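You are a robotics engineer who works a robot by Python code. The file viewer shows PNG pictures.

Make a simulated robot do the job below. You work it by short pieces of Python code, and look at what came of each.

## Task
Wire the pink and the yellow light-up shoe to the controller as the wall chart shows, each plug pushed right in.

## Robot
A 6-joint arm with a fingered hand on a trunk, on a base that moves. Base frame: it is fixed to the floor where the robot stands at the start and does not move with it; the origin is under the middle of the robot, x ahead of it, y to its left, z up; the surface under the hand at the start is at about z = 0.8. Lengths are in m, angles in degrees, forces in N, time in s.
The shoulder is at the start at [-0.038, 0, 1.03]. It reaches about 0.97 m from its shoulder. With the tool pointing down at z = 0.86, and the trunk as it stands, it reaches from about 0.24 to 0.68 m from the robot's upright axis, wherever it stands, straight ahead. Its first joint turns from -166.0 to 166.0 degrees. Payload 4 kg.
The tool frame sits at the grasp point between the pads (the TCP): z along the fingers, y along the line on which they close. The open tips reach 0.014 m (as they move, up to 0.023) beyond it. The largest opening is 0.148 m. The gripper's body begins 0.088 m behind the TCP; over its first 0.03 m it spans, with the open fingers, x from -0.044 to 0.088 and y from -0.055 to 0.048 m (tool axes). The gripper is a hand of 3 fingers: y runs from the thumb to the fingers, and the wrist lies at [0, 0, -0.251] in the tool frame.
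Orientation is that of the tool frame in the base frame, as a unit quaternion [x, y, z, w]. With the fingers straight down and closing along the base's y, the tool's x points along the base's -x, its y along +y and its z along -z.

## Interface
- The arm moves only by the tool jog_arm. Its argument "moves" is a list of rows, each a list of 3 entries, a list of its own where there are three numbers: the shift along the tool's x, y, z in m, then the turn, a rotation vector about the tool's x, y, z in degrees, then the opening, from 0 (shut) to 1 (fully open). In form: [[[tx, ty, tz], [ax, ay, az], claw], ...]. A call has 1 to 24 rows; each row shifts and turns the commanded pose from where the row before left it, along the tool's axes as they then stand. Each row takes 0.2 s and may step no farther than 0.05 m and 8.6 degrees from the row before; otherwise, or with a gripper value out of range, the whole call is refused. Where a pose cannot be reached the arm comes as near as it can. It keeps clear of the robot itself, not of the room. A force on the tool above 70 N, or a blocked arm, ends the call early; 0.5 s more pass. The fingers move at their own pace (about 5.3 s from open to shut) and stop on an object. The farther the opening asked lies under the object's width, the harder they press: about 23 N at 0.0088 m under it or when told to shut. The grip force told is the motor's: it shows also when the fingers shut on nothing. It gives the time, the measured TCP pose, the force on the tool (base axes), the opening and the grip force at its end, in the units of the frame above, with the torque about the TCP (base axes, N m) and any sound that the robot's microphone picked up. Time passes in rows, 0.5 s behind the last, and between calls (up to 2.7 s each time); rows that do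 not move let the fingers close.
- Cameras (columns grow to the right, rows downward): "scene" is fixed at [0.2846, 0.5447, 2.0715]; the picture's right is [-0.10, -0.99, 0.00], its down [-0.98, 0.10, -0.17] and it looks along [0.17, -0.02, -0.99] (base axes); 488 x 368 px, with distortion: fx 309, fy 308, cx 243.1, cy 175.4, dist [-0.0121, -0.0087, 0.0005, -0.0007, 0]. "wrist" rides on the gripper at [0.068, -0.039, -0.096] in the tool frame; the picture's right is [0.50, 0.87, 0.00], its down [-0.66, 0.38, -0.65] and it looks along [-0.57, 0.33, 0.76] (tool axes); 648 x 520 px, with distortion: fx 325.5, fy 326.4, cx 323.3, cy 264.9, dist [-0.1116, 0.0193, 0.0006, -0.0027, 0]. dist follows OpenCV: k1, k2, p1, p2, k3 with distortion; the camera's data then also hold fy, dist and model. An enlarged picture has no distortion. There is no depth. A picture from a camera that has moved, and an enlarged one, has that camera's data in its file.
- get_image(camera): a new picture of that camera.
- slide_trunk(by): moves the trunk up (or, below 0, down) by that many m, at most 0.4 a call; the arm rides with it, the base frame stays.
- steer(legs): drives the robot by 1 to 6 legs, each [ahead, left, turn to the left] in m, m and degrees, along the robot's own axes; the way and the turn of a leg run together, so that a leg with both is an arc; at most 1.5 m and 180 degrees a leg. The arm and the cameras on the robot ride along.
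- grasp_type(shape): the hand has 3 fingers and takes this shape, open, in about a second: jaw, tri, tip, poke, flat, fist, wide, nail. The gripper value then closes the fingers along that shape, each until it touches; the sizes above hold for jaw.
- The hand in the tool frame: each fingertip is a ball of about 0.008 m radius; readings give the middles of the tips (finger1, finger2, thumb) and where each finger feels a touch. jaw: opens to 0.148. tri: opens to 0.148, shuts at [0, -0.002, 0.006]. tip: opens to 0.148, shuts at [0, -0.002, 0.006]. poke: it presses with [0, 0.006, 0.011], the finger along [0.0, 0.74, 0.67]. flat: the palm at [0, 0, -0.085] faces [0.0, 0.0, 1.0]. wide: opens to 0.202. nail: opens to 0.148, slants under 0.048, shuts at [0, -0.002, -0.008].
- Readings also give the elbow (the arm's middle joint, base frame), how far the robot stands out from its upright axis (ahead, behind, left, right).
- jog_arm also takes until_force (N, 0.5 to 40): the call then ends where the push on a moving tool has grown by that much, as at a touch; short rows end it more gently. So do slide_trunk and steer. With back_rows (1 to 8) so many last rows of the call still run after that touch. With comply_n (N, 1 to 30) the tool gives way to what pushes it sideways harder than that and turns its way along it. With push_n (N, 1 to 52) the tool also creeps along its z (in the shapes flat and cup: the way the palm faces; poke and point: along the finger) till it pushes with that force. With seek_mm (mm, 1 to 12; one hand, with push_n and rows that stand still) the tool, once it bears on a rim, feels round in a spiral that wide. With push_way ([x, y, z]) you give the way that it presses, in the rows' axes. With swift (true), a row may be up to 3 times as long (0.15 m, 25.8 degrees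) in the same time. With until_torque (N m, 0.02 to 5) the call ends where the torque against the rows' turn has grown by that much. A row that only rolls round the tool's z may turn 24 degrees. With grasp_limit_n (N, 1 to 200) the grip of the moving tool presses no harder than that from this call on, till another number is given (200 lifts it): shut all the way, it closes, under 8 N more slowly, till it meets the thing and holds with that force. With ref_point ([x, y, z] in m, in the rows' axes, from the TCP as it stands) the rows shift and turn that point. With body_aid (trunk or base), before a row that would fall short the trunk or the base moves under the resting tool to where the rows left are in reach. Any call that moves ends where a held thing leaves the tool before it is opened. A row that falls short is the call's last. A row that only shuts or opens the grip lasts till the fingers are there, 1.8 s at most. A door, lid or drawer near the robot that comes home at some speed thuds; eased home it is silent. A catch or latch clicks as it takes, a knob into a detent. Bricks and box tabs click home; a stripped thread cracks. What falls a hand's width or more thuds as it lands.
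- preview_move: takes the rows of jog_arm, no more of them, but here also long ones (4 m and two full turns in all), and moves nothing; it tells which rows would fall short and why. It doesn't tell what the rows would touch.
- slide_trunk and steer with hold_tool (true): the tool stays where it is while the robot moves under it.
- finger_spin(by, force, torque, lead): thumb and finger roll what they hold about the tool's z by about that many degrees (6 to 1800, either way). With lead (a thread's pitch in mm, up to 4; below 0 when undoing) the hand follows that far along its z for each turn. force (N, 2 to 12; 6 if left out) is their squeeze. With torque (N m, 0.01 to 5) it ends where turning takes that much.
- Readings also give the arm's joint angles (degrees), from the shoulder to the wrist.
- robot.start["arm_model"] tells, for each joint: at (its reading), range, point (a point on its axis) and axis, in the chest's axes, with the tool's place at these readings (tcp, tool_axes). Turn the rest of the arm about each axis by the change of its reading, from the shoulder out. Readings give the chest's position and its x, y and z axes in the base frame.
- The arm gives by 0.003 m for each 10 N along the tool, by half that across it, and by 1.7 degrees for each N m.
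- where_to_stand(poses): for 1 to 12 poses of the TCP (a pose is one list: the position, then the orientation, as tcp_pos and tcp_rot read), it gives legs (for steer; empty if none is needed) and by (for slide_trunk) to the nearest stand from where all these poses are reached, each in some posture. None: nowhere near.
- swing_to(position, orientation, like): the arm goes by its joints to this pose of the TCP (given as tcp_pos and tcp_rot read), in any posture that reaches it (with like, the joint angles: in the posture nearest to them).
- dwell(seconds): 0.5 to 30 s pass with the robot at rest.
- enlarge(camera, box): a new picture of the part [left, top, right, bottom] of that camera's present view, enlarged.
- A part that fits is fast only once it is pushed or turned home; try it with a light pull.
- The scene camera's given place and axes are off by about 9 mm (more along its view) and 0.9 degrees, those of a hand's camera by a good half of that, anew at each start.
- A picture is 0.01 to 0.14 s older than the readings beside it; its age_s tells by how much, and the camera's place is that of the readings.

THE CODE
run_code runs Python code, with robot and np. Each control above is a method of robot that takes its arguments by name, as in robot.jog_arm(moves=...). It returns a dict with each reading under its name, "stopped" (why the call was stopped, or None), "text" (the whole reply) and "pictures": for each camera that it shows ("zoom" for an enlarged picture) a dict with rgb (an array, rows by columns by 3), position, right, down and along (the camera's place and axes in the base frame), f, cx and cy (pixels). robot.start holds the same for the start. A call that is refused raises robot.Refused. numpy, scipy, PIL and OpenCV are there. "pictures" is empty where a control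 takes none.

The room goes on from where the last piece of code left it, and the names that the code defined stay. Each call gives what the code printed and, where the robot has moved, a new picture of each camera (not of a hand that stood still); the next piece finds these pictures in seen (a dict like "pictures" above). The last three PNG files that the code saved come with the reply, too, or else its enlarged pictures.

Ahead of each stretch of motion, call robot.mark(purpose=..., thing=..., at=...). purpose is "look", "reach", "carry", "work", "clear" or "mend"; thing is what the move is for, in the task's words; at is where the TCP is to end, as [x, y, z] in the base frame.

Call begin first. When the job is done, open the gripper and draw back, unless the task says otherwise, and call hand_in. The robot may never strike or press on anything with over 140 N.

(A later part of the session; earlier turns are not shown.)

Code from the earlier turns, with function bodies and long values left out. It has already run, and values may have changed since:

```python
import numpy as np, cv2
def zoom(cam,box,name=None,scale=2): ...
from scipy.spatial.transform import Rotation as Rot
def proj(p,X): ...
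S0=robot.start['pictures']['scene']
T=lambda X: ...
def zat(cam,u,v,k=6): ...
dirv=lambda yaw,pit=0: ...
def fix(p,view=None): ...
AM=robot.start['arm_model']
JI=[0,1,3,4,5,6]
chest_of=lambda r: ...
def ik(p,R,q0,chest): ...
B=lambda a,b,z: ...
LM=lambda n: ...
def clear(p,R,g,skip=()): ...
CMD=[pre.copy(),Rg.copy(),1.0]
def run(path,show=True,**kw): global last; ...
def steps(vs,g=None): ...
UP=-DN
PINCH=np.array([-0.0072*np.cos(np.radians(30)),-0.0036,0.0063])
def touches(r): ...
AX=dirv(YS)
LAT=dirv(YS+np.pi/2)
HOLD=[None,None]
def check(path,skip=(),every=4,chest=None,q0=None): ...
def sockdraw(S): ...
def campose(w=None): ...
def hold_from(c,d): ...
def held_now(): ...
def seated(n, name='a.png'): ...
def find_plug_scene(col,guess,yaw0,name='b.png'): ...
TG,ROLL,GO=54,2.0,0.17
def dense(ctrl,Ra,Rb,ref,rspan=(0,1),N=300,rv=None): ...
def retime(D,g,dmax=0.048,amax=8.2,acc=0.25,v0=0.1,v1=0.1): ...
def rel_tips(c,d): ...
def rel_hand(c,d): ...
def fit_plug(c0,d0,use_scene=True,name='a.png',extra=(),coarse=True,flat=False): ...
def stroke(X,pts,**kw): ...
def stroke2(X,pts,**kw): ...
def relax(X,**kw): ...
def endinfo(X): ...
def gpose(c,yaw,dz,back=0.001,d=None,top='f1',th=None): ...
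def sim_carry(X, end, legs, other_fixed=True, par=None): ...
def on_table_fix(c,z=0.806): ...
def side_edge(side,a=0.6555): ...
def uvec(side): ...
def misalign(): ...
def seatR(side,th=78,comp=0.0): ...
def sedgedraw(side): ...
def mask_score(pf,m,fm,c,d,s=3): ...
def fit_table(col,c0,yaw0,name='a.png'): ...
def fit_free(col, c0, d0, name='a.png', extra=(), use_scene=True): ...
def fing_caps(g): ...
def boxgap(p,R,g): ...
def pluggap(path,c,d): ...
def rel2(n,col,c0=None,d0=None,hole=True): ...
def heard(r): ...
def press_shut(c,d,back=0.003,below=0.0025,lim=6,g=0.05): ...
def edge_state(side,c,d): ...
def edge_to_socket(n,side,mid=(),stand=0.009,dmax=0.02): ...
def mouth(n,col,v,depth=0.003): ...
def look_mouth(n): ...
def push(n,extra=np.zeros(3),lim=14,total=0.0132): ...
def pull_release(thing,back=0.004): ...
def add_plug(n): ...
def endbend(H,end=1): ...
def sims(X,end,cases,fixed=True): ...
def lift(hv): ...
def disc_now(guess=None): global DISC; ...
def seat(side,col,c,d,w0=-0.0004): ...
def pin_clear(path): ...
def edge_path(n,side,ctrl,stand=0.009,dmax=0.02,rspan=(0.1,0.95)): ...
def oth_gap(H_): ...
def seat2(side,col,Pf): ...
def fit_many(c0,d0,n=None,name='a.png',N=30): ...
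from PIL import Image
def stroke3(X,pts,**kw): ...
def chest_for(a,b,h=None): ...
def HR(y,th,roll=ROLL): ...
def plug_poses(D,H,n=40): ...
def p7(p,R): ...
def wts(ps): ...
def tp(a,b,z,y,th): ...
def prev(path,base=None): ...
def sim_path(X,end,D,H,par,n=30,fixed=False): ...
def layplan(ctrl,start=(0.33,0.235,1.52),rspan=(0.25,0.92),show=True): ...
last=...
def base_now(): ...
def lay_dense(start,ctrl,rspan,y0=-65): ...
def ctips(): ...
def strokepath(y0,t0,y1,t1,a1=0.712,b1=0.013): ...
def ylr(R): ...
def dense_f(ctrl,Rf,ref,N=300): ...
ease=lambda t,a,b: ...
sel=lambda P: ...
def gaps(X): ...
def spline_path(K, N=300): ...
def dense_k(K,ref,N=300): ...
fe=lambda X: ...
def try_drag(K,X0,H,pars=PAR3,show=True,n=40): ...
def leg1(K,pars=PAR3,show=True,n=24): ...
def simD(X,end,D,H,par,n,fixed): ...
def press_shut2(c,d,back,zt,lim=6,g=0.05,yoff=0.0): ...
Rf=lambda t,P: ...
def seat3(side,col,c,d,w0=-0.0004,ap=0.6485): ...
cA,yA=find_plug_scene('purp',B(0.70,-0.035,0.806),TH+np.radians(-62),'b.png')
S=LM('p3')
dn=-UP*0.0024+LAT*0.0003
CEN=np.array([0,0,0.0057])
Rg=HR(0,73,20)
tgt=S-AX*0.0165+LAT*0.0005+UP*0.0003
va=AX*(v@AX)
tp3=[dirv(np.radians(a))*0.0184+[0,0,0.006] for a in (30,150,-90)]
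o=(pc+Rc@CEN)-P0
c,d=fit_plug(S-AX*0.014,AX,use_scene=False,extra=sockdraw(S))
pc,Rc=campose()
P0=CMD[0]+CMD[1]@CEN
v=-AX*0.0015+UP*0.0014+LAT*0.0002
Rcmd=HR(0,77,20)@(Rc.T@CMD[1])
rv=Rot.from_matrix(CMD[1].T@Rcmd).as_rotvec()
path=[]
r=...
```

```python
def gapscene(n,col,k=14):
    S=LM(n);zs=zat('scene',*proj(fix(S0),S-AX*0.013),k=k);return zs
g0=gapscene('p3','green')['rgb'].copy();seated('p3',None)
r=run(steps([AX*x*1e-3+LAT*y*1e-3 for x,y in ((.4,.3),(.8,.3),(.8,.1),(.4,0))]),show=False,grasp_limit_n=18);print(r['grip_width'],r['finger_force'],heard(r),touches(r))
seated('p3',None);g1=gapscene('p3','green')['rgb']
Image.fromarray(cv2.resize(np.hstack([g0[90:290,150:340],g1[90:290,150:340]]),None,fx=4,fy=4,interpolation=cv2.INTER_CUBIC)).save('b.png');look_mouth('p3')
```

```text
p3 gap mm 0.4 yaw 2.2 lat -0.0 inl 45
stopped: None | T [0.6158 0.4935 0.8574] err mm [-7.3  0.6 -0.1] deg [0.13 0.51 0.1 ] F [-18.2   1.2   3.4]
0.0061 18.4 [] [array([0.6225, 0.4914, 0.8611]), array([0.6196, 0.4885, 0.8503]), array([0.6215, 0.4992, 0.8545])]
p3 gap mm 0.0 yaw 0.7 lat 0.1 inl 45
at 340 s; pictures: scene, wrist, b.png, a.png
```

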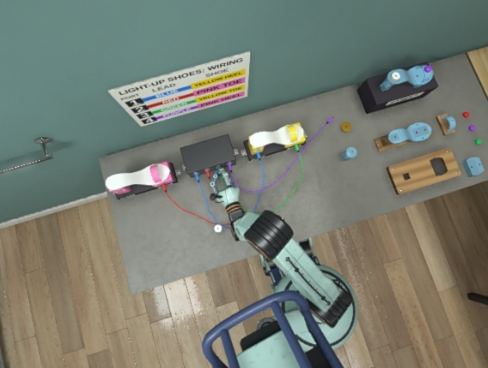

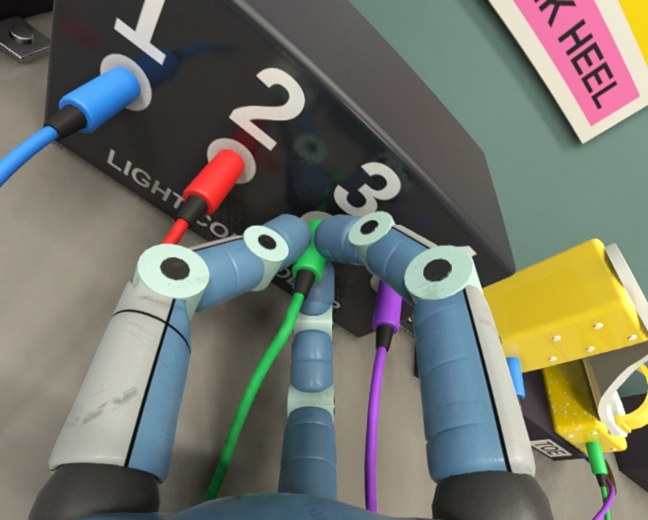

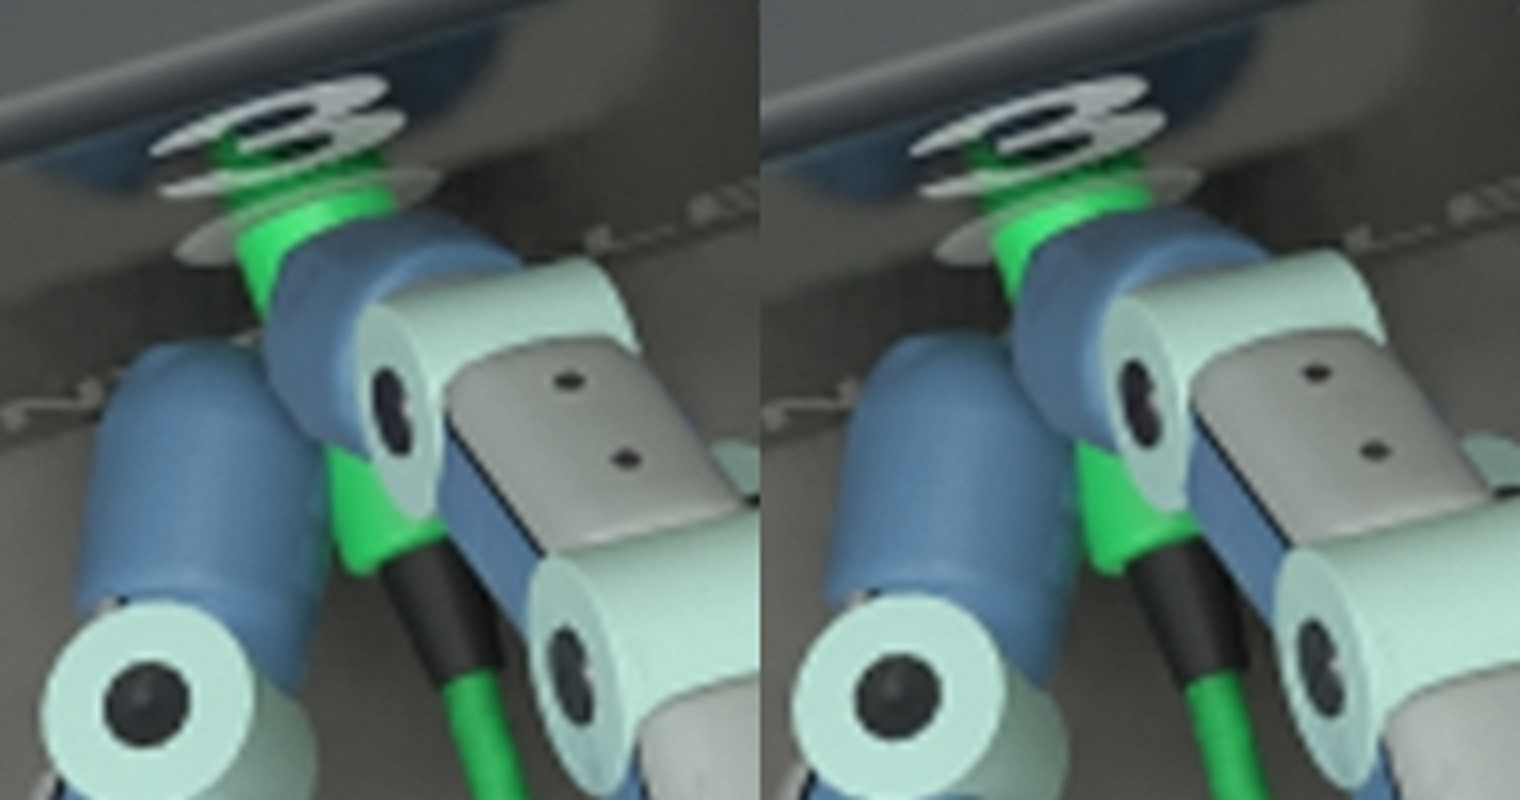

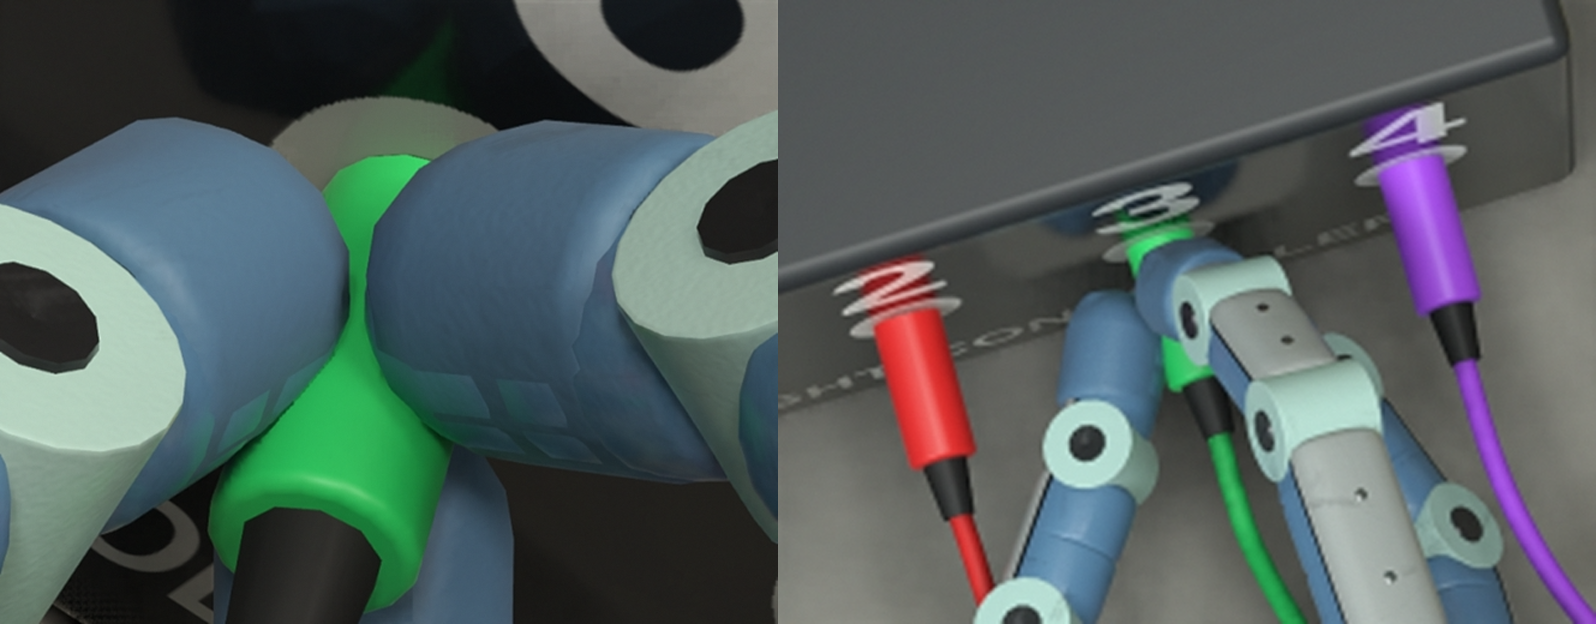

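```python
x=0.0102
r=run(steps([-AX*x*w+UP*0.0003*w for w in (.3,.38,.24,.08)]+[AX*0]*2),show=False);print('pull',T(r['mean force']),heard(r))
seated('p3',None);g2=gapscene('p3','green')['rgb']
Image.fromarray(cv2.resize(np.hstack([g1[90:290,150:340],g2[90:290,150:340]]),None,fx=4,fy=4,interpolation=cv2.INTER_CUBIC)).save('b.png')
```

```text
stopped: None | T [0.6141 0.4933 0.8567] err mm [ 1.2  0.5 -1.1] deg [ 0.23  0.25 -0.14] F [2.7 2.  0.4]
pull [2.1474 1.4697 0.36  ] []
p3 gap mm 0.2 yaw 1.2 lat 0.0 inl 46
at 342 s; pictures: scene, wrist, b.png
```

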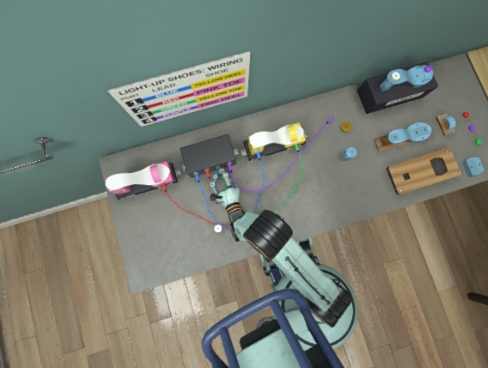

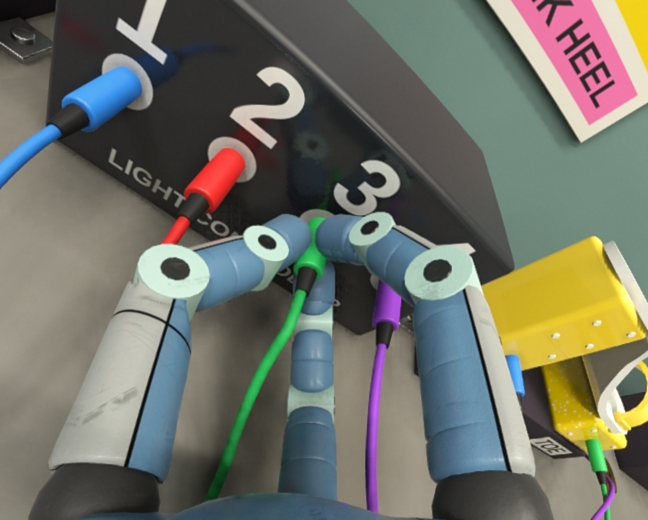

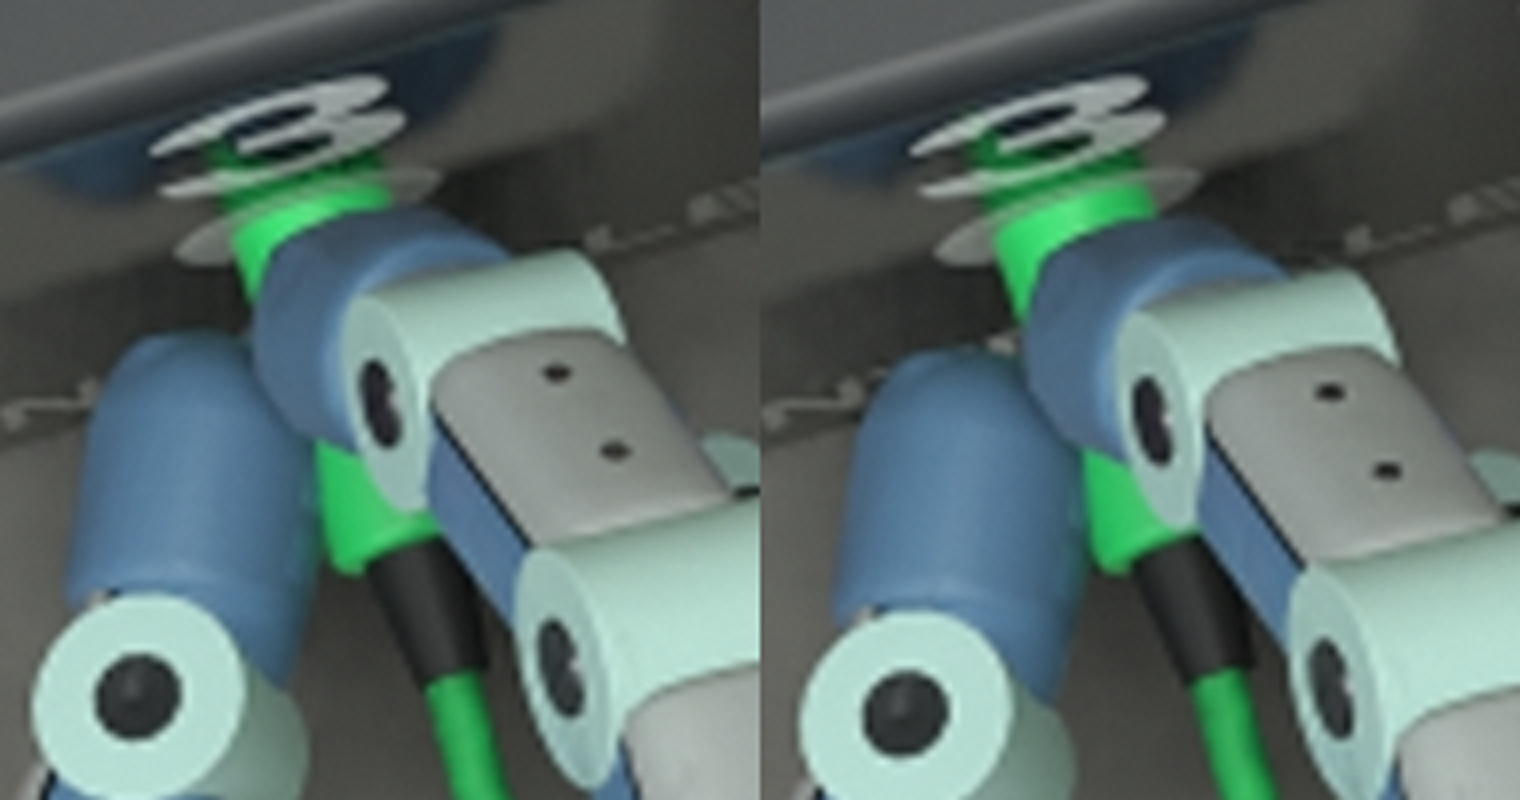

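```python
robot.mark(purpose='clear',thing='green plug in port 3',at=[float(x) for x in CMD[0]-AX*0.015+UP*0.03])
pa=steps([AX*0.001+LAT*0.0003,AX*0.0007,AX*0,AX*0,AX*0]);pa=[(p,R,0.0 if i<2 else 0.14) for i,(p,R,g) in enumerate(pa)]
r=run(pa,show=False);print(r['grip_width'],r['finger_force'],touches(r),heard(r))
for n in ('p2','p3','p4'): seated(n,None)
c,d=fit_plug(S-AX*0.013,AX,use_scene=False,extra=sockdraw(S));rel_tips(c,d)
cA,yA=find_plug_scene('purp',cA,yA,None)
```

```text
stopped: None | T [0.6156 0.4926 0.8578] err mm [ 1.  -0.6  0. ] deg [ 0.23  0.32 -0.16] F [-0.5 -0.4  0.7]
0.0202 0.0 [] []
p2 gap mm 0.4 yaw -1.4 lat 0.1 inl 96
p3 gap mm 0.1 yaw 1.2 lat 0.0 inl 59
p4 gap mm -0.0 yaw -1.2 lat 0.0 inl 96
wrist: c [0.6221 0.4909 0.8542] yaw 1.2 pitch -0.2 tip [0.6451 0.4914 0.8541] inl 209
tips rel plug mm (fwd,left,up) [array([ 3.7, -5.1, 18.2]), array([ -3.2, -11.9, -12.6]), array([-2.4, 19.6, -1.8])]
touch rel plug []
purp [ 0.7087 -0.0305  0.8063] -64.0 0.0252 0.0059 0.37
at 343 s; pictures: scene, wrist, a.png
```

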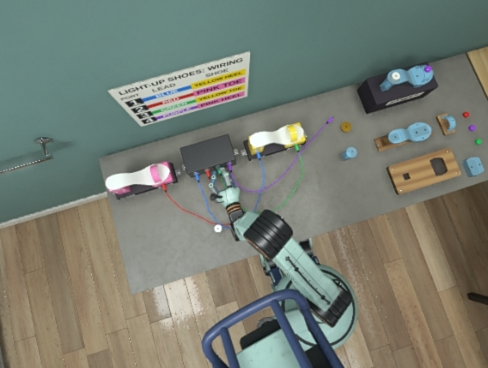

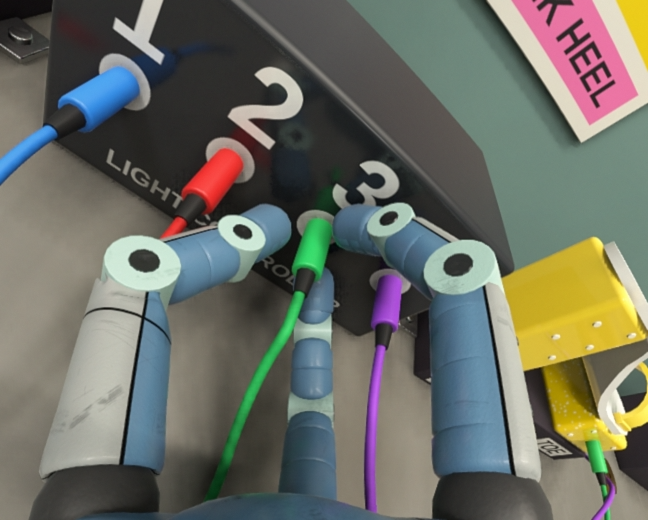

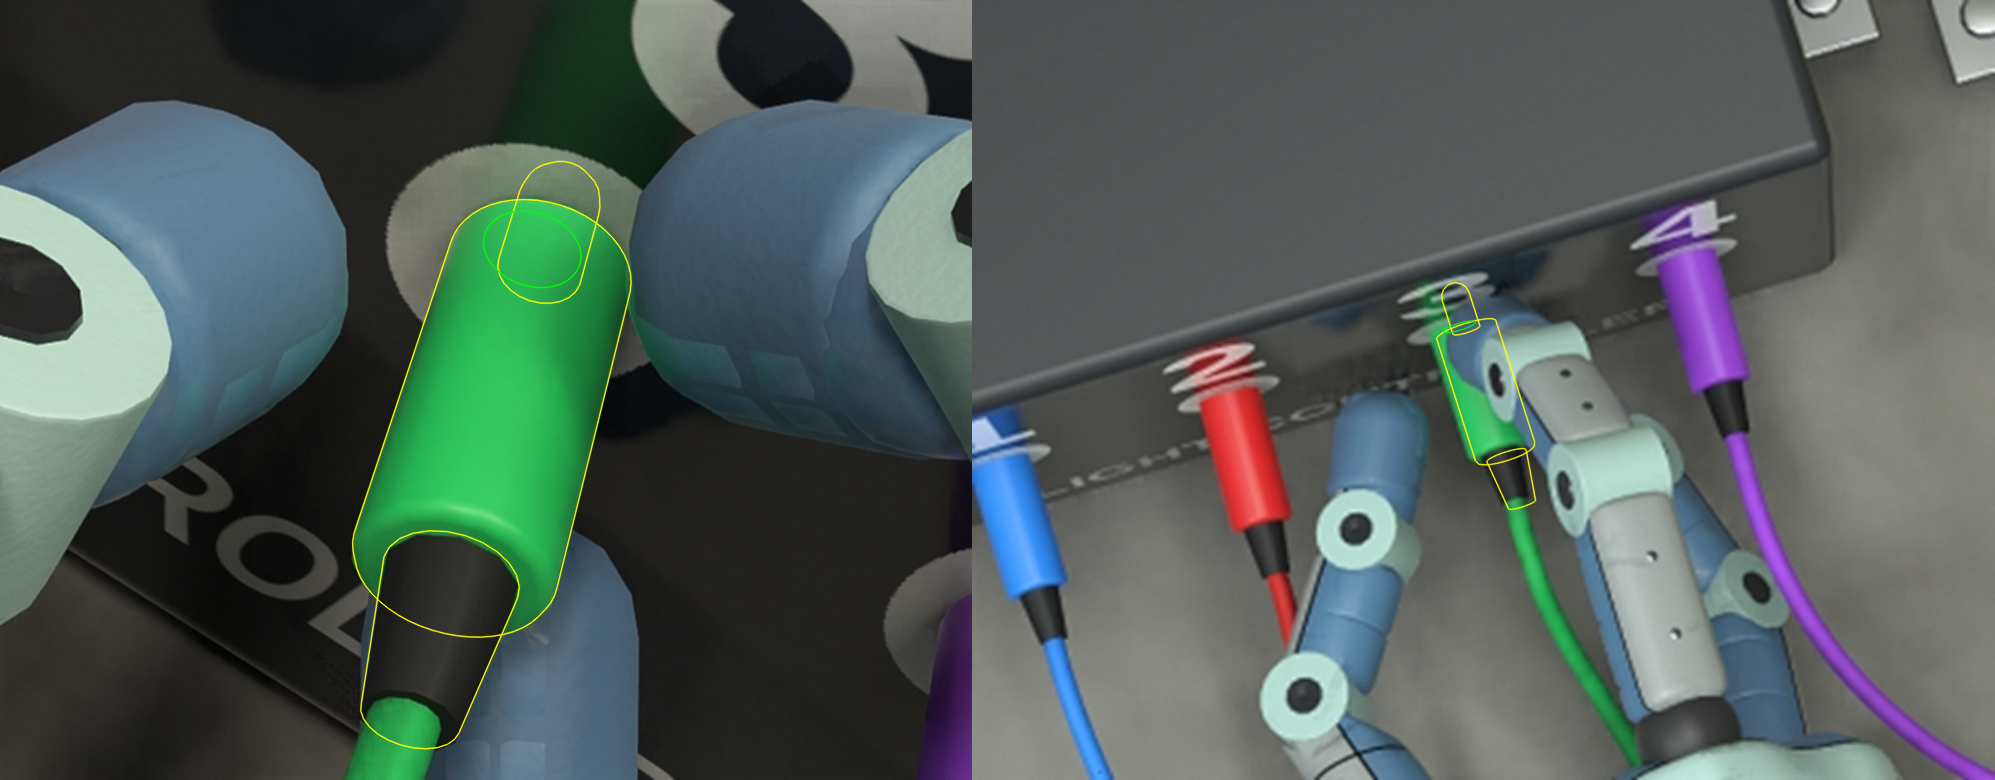

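```python
def axes_of(q,chest):
    R=np.eye(3);A=[]
    for j,qq in zip(JI,q):
        ax=np.array(AM['axis'][j]);ax=ax/np.linalg.norm(ax);A.append(chest[1]@R@ax);R=R@Rot.from_rotvec(ax*np.radians(qq-AM['at'][j])).as_matrix()
    return A
g_=lambda lo,hi,n:np.linspace(lo,hi,n)
shoe=[[a,b,0.885] for a in g_(0.637,0.718,15) for b in g_(0.112,0.23,20)]+[[a,0.112,z] for a in g_(0.637,0.718,15) for z in g_(0.8,0.885,12)]+[[0.637,b,z] for b in g_(0.112,0.23,20) for z in g_(0.8,0.885,12)]
shoe+=[[0.6775+0.036*np.cos(t),b,0.885+0.041*np.sin(t)] for t in g_(0,np.pi,20) for b in g_(0.148,0.187,8)]+[[a,0.161,0.864] for a in g_(0.56,0.637,12)]
shoe=np.array([B(*x) for x in shoe])
def cyl_d(P,c,ax,r,h):
    t=(P-c)@ax;rr=np.linalg.norm(P-c-np.outer(t,ax),axis=1);d=np.c_[rr-r,np.abs(t)-h];return np.where(d.max(1)>0,np.linalg.norm(np.maximum(d,0),axis=1),d.max(1)).min()
def fine(p,R,q0=np.array([12,44,80,100,-40,0.])):
    q,e=ik(p,R,q0,chest_of(last));A=axes_of(q,chest_of(last));W=p-R[:,2]*0.251;z=R[:,2];fa=A[3]*np.sign(A[3]@(W-chest_of(last)[0]))
    return [round(1000*x) for x in (cyl_d(shoe,p-z*0.105,z,0.05,0.02),cyl_d(shoe,p-z*0.16,z,0.036,0.035),cyl_d(shoe,p-z*0.21,z,0.045,0.02),cyl_d(shoe,W,A[4],0.04,0.052),cyl_d(shoe,W-fa*0.1,fa,0.055,0.08))]
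for dy in (0,4):
  for th in (55,53,51,49,47):
    P,R=gpose(cA,yA+np.radians(dy),0.0,back=0.001,th=th);print(dy,th,fine(P-R@PINCH,R))
```

```text
0 55 [16, -1, -4, 20, 75]
0 53 [17, 4, 1, 25, 78]
0 51 [19, 10, 6, 30, 81]
0 49 [21, 15, 12, 33, 83]
0 47 [23, 21, 18, 36, 86]
4 55 [18, 1, 6, 26, 79]
4 53 [20, 7, 10, 32, 83]
4 51 [21, 13, 15, 37, 86]
4 49 [23, 18, 20, 42, 89]
4 47 [25, 24, 25, 46, 92]
at 343 s; pictures: none, as the robot has not moved
```

```python
P,R=gpose(cA,yA+np.radians(3),0.013,back=0.002,th=50.5);y1,l1,r1=ylr(R);y0,l0,r0=ylr(CMD[1])
P0=CMD[0]+CMD[1]@PINCH;P1=P0+UP*0.026-LAT*0.0065-AX*0.005
D=dense([P0,P0+UP*0.008-LAT*0.0045-AX*0.001,P1],CMD[1],HR(y0,l0-3,r0),PINCH,N=30)
Rf=lambda t,P:HR(y0+(y1-y0)*ease(t,0.03,0.75),l0-3+(l1-l0+3)*ease(t,0,0.7),r0+(r1-r0)*ease(t,0.03,0.6))
D+=dense_f([P1,P1+UP*0.10-AX*0.02,B(0.58,0.33,1.02),B(0.64,0.06,1.03),P+UP*0.11,P],Rf,PINCH)[1:]
path=retime(D,GO,dmax=0.042,amax=7,acc=0.17,v0=0.1);path=[(p,R_,0.14 if i<5 else GO) for i,(p,R_,g) in enumerate(path)]
Q=check(path,skip=('table','in_p3'));print(Q[::3].round(0));print([clear(*x,skip=('table','in_p3'))[0] for x in path]);print([(T(p+R_@PINCH-P0)*1000).round(1).tolist() for p,R_,g in path[:5]]);print([min(fine(p,R_,q)) for (p,R_,g),q in zip(path,Q[1:])])
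pv=prev(path);print(pv);assert pv.startswith('every') and len(path)<=24
```

```text
rows 23 step 0.040 6.7 ikerr 0.0 margin [131.  78.   9.  60.  38.  98.] min|J5| 31 max dq 9 end [ 14.  40.  92.  87. -31.  10.] clear (-0.0028, 'dip2', 'in_p2') at row 0
[[-33.  39. 129.  28. -77.  74.]
 [-32.  31. 133.  28. -71.  72.]
 [-31.  15. 138.  37. -59.  62.]
 [-22.   4. 134.  58. -45.  39.]
 [-10.   6. 122.  85. -41.  13.]
 [  3.  16. 107. 103. -39.  -3.]
 [ 12.  29.  97.  98. -33.  -1.]
 [ 14.  38.  92.  89. -31.   8.]]
[-0.0028, 0.0018, 0.0009, 0.0199, 0.0304, 0.0474, 0.0569, 0.0534, 0.0514, 0.0505, 0.053, 0.05, 0.0522, 0.0459, 0.0447, 0.045, 0.0523, 0.0513, 0.0447, 0.0322, 0.0204, 0.0105, 0.007]
[[-0.5, -1.7, 3.6], [-2.4, -4.6, 13.8], [-6.0, -6.7, 31.0], [-10.7, -12.3, 54.3], [-15.3, -29.9, 79.8]]
[229, 226, 226, 228, 227, 221, 212, 204, 196, 185, 170, 152, 131, 104, 83, 62, 50, 49, 41, 29, 22, 20, 20]
every row is in reach
fingertips at the last pose, as now bent (base frame): [[0.712, 0.085, 0.837], [0.688, 0.089, 0.816], [0.714, 0.11, 0.817]]
at 343 s; pictures: scene, wrist
```

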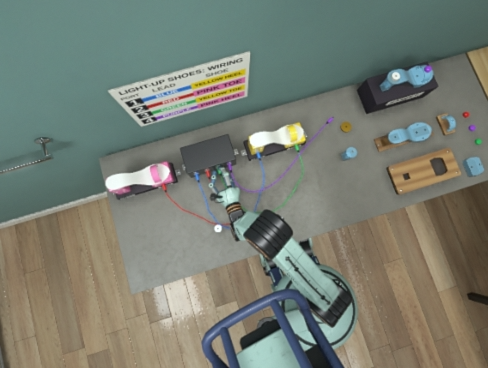

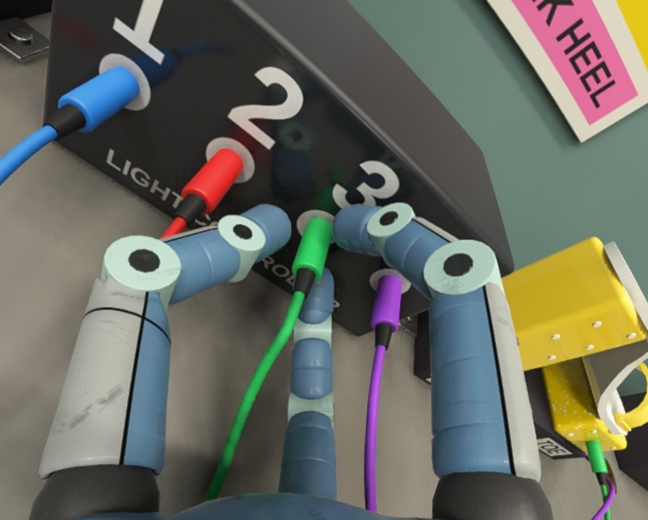

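```python
robot.mark(purpose='reach',thing='second purple plug',at=[float(v) for v in path[-1][0]-UP*0.016])
r=run(path,show=False);print(r['grip_width'],heard(r))
for n in ('p1','p2','p3','p4'): seated(n,None)
c,d=fit_table('purp',cA,yA,name=None);c,d=fit_plug(c,d,use_scene=False);rel_tips(c,d);print(ctips())
zoom('scene',[170,90,370,240],'z.png')
```

```text
stopped: None | T [ 0.7087 -0.0297  0.8264] err mm [ 1.4 -1.  -4.5] deg [0.13 0.16 0.07] F [ 0.1 -0.1 -0.2]
0.0245 []
p1 gap mm -0.2 yaw 1.2 lat -0.1 inl 97
p2 gap mm -0.2 yaw -1.4 lat 0.1 inl 94
p3 gap mm 0.0 yaw 1.0 lat 0.1 inl 95
p4 gap mm -0.3 yaw 0.4 lat -0.0 inl 96
wrist: c [ 0.7098 -0.0292  0.8072] yaw -63.9 pitch -0.4 tip [ 0.7199 -0.0499  0.807 ] inl 241
both : c [ 0.7098 -0.0292  0.8072] yaw -63.9 pitch -0.4 tip [ 0.7199 -0.0498  0.807 ] inl 239 scene shift [-0.0003  0.0007]
tips rel plug mm (fwd,left,up) [array([17.4,  0.3, 32.5]), array([ -0.9, -18.5,   7.9]), array([-3. , 17.3,  9.6])]
touch rel plug []
wrist: c [ 0.7098 -0.0292  0.8072] yaw -63.9 pitch -0.5 tip [ 0.7199 -0.0499  0.807 ] inl 241
tips rel plug mm (fwd,left,up) [array([17.4,  0.3, 32.5]), array([ -0.9, -18.5,   8. ]), array([-3. , 17.3,  9.6])]
touch rel plug []
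[[ 0.7178 -0.0449  0.8395]
 [ 0.6928 -0.0366  0.8151]
 [ 0.724  -0.019   0.8168]]
at 348 s; pictures: scene, wrist, a.png, z.png
```

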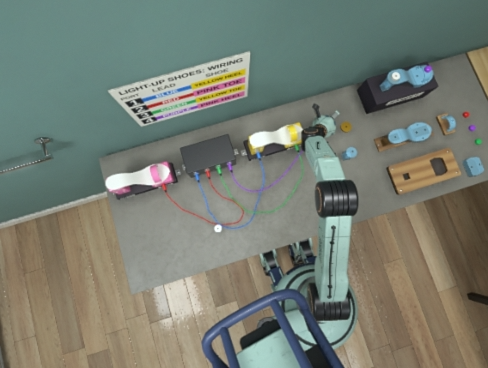

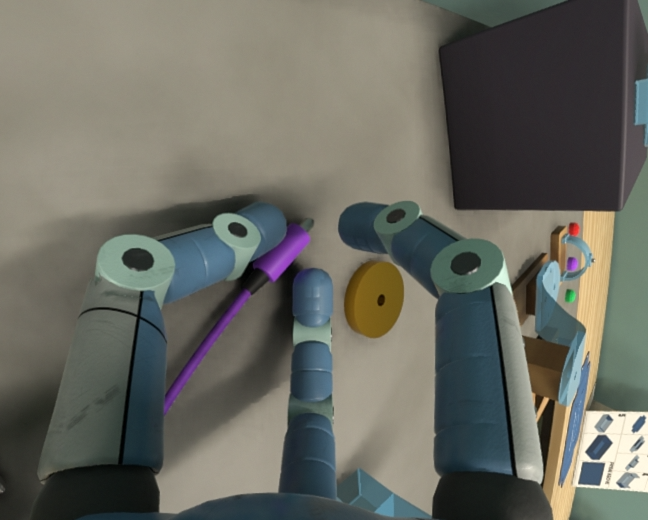

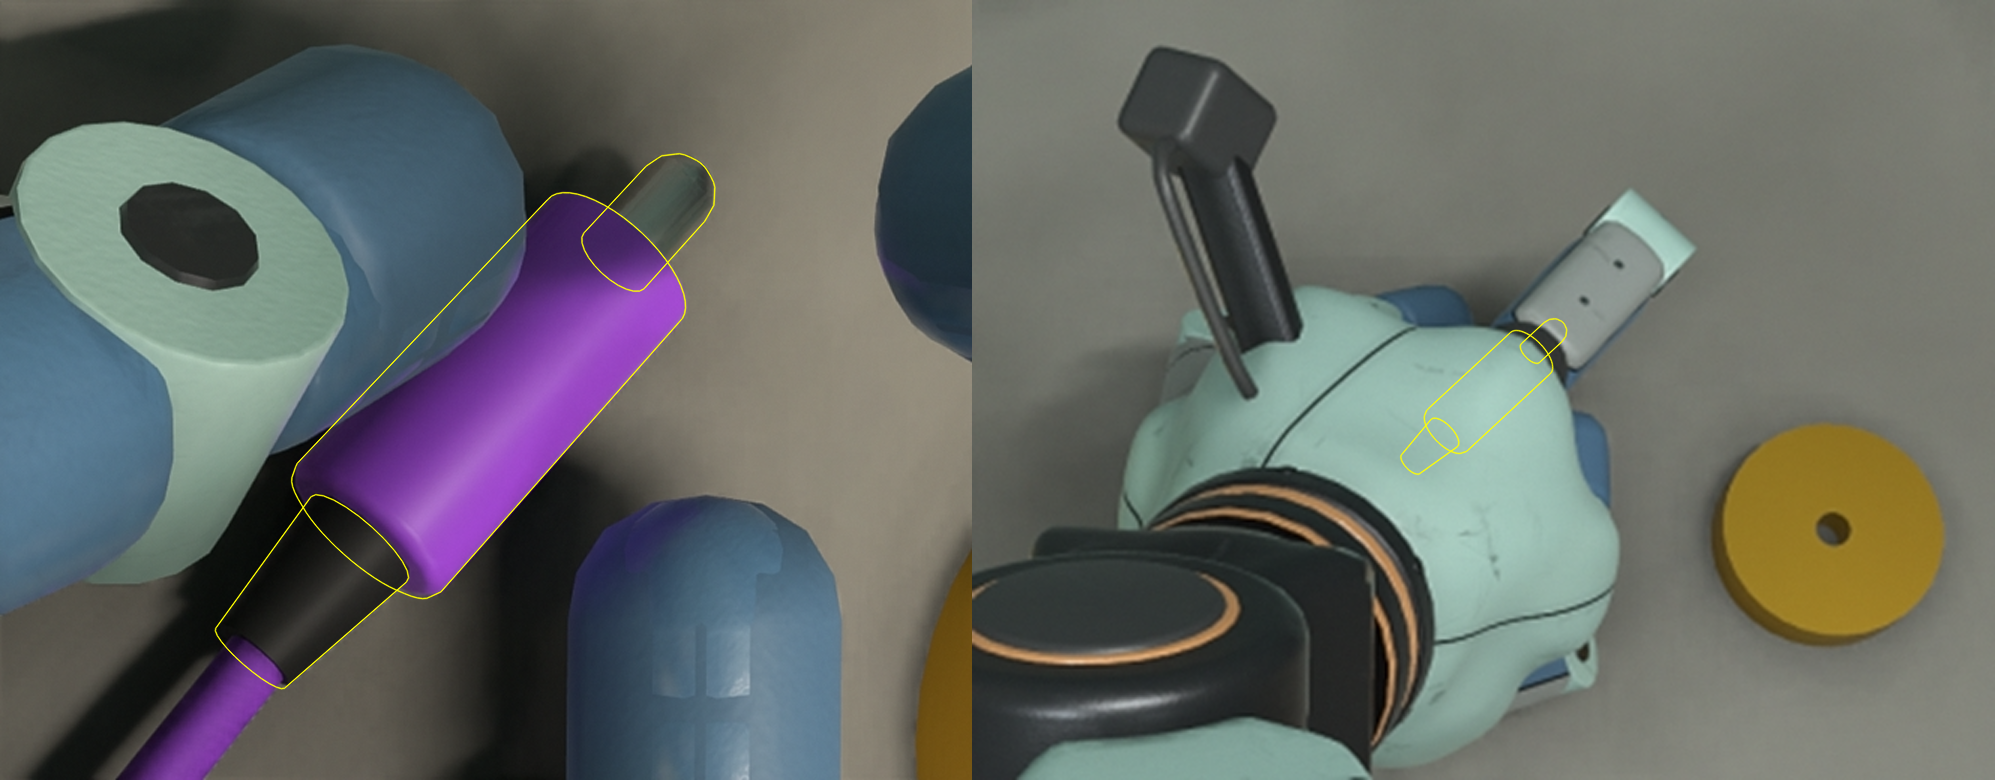

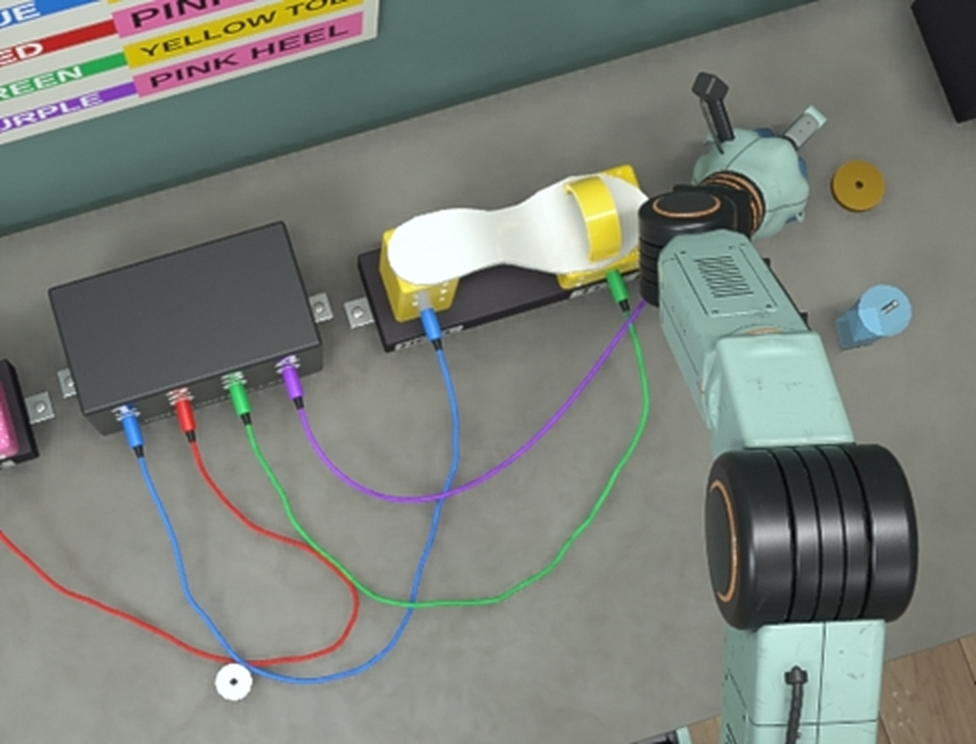

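```python
press_shut2(c,d,0.0012,0.8047,lim=5,yoff=1.5)
c,d=fit_plug(c,d,use_scene=False);rel_hand(c,d);hold_from(c,d)
```

```text
move [-0.0005  0.0017 -0.0136] turn -1.6
stopped: None | T [ 0.7082 -0.0259  0.8155] err mm [ 1.4  1.1 -1.8] deg [ 0.13 -0.27  0.14] F [1.6 1.  5.1]
0.0123 5.3 [1.4346 1.0708 6.52  ] [[0.0062, 0.0026, 0.0026], [-0.0103, 0.0092, 0.005], [-0.0002, -0.011, 0.0045]] [[ 0.7126 -0.032   0.8193]
 [ 0.6982 -0.0337  0.8087]
 [ 0.7177 -0.0222  0.8089]]
wrist: c [ 0.71   -0.0293  0.8066] yaw -61.2 pitch -0.4 tip [ 0.7211 -0.0494  0.8065] inl 148
tips [array([ 3.6,  1.7, 12.6]), array([ -1.8, -12.3,   2.8]), array([-2.5, 10.2,  1.7])] touch [None, array([-2.7, -5.8,  0.3]), array([-0.1,  7.4, -3.4])] tcp [-2.7  0.9  9.1] lean 50.9
at 351 s; pictures: scene, wrist, a.png
```

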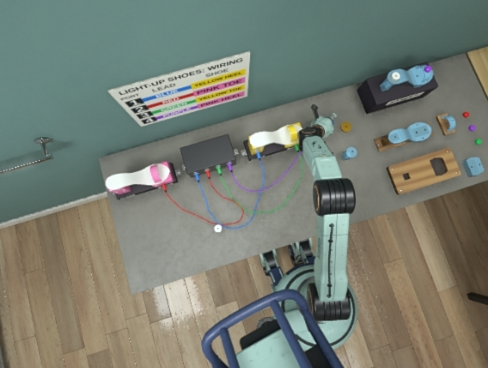

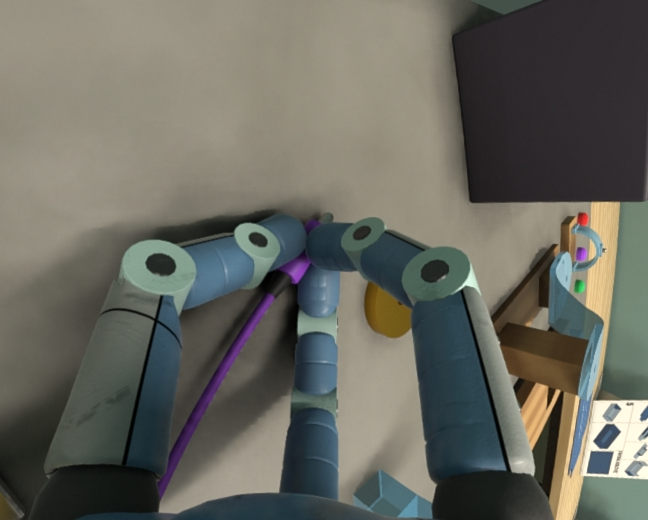

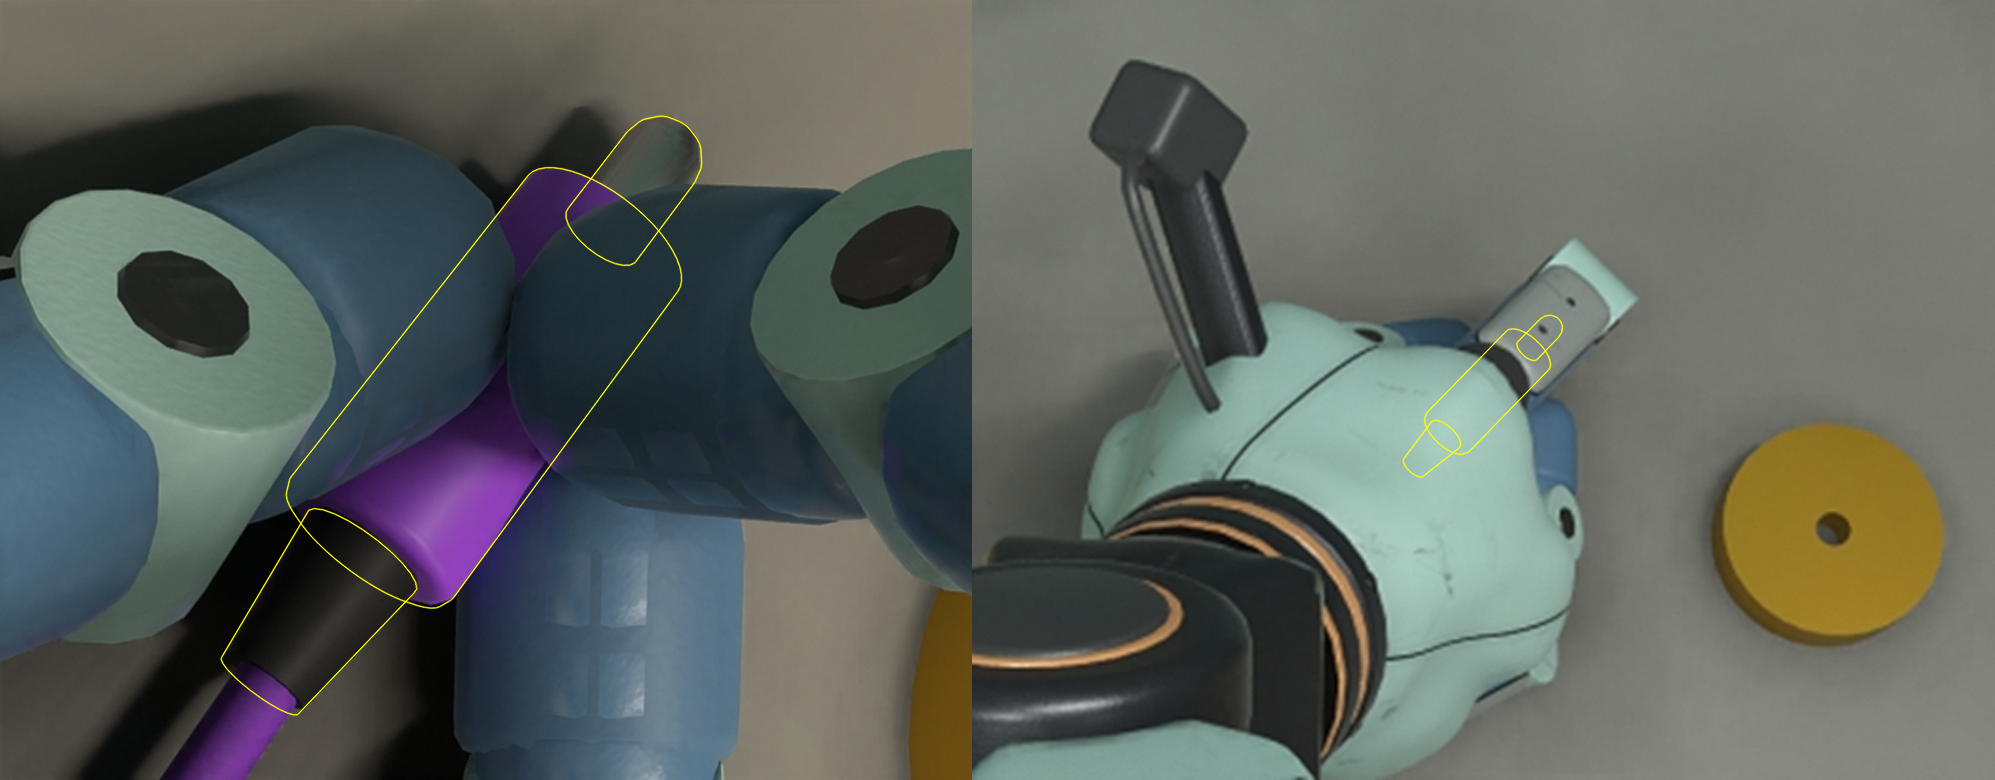

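```python
robot.mark(purpose='carry',thing='second purple plug to the pink heel',at=[float(v) for v in LM('Pheel')-AX*0.04])
lift(-AX*0.003+LAT*0.001)
c,d=fit_free('purp',*held_now(),use_scene=False);print(HOLD)
```

```text
stopped: None | T [ 0.7041 -0.0269  0.8469] err mm [ 0.3 -0.9 -1.4] deg [ 0.16 -0.    0.2 ] F [-0.2  0.3 -0.5]
0.0116 3.0 [[0.0065, 0.0057, 0.0042], [-0.0101, 0.0073, 0.0059], [0.0004, -0.0127, 0.0048]]
wrist: c [ 0.706  -0.0293  0.835 ] yaw -63.3 pitch -0.6 tip [ 0.7164 -0.0499  0.8347] inl 160
tips [array([ 5.6, -1.2, 15.4]), array([ -1.5, -10.9,   3.6]), array([-3.2, 11.7,  3.9])] touch [None, array([-1.7, -6.3,  0.9]), array([-2.7,  5.1,  2.1])] tcp [-3.   0.4 11.4] lean 51.0
[array([-0.0064, -0.003 ,  0.0095]), array([0.5381, 0.3253, 0.7776])]
at 352 s; pictures: scene, wrist, a.png
```

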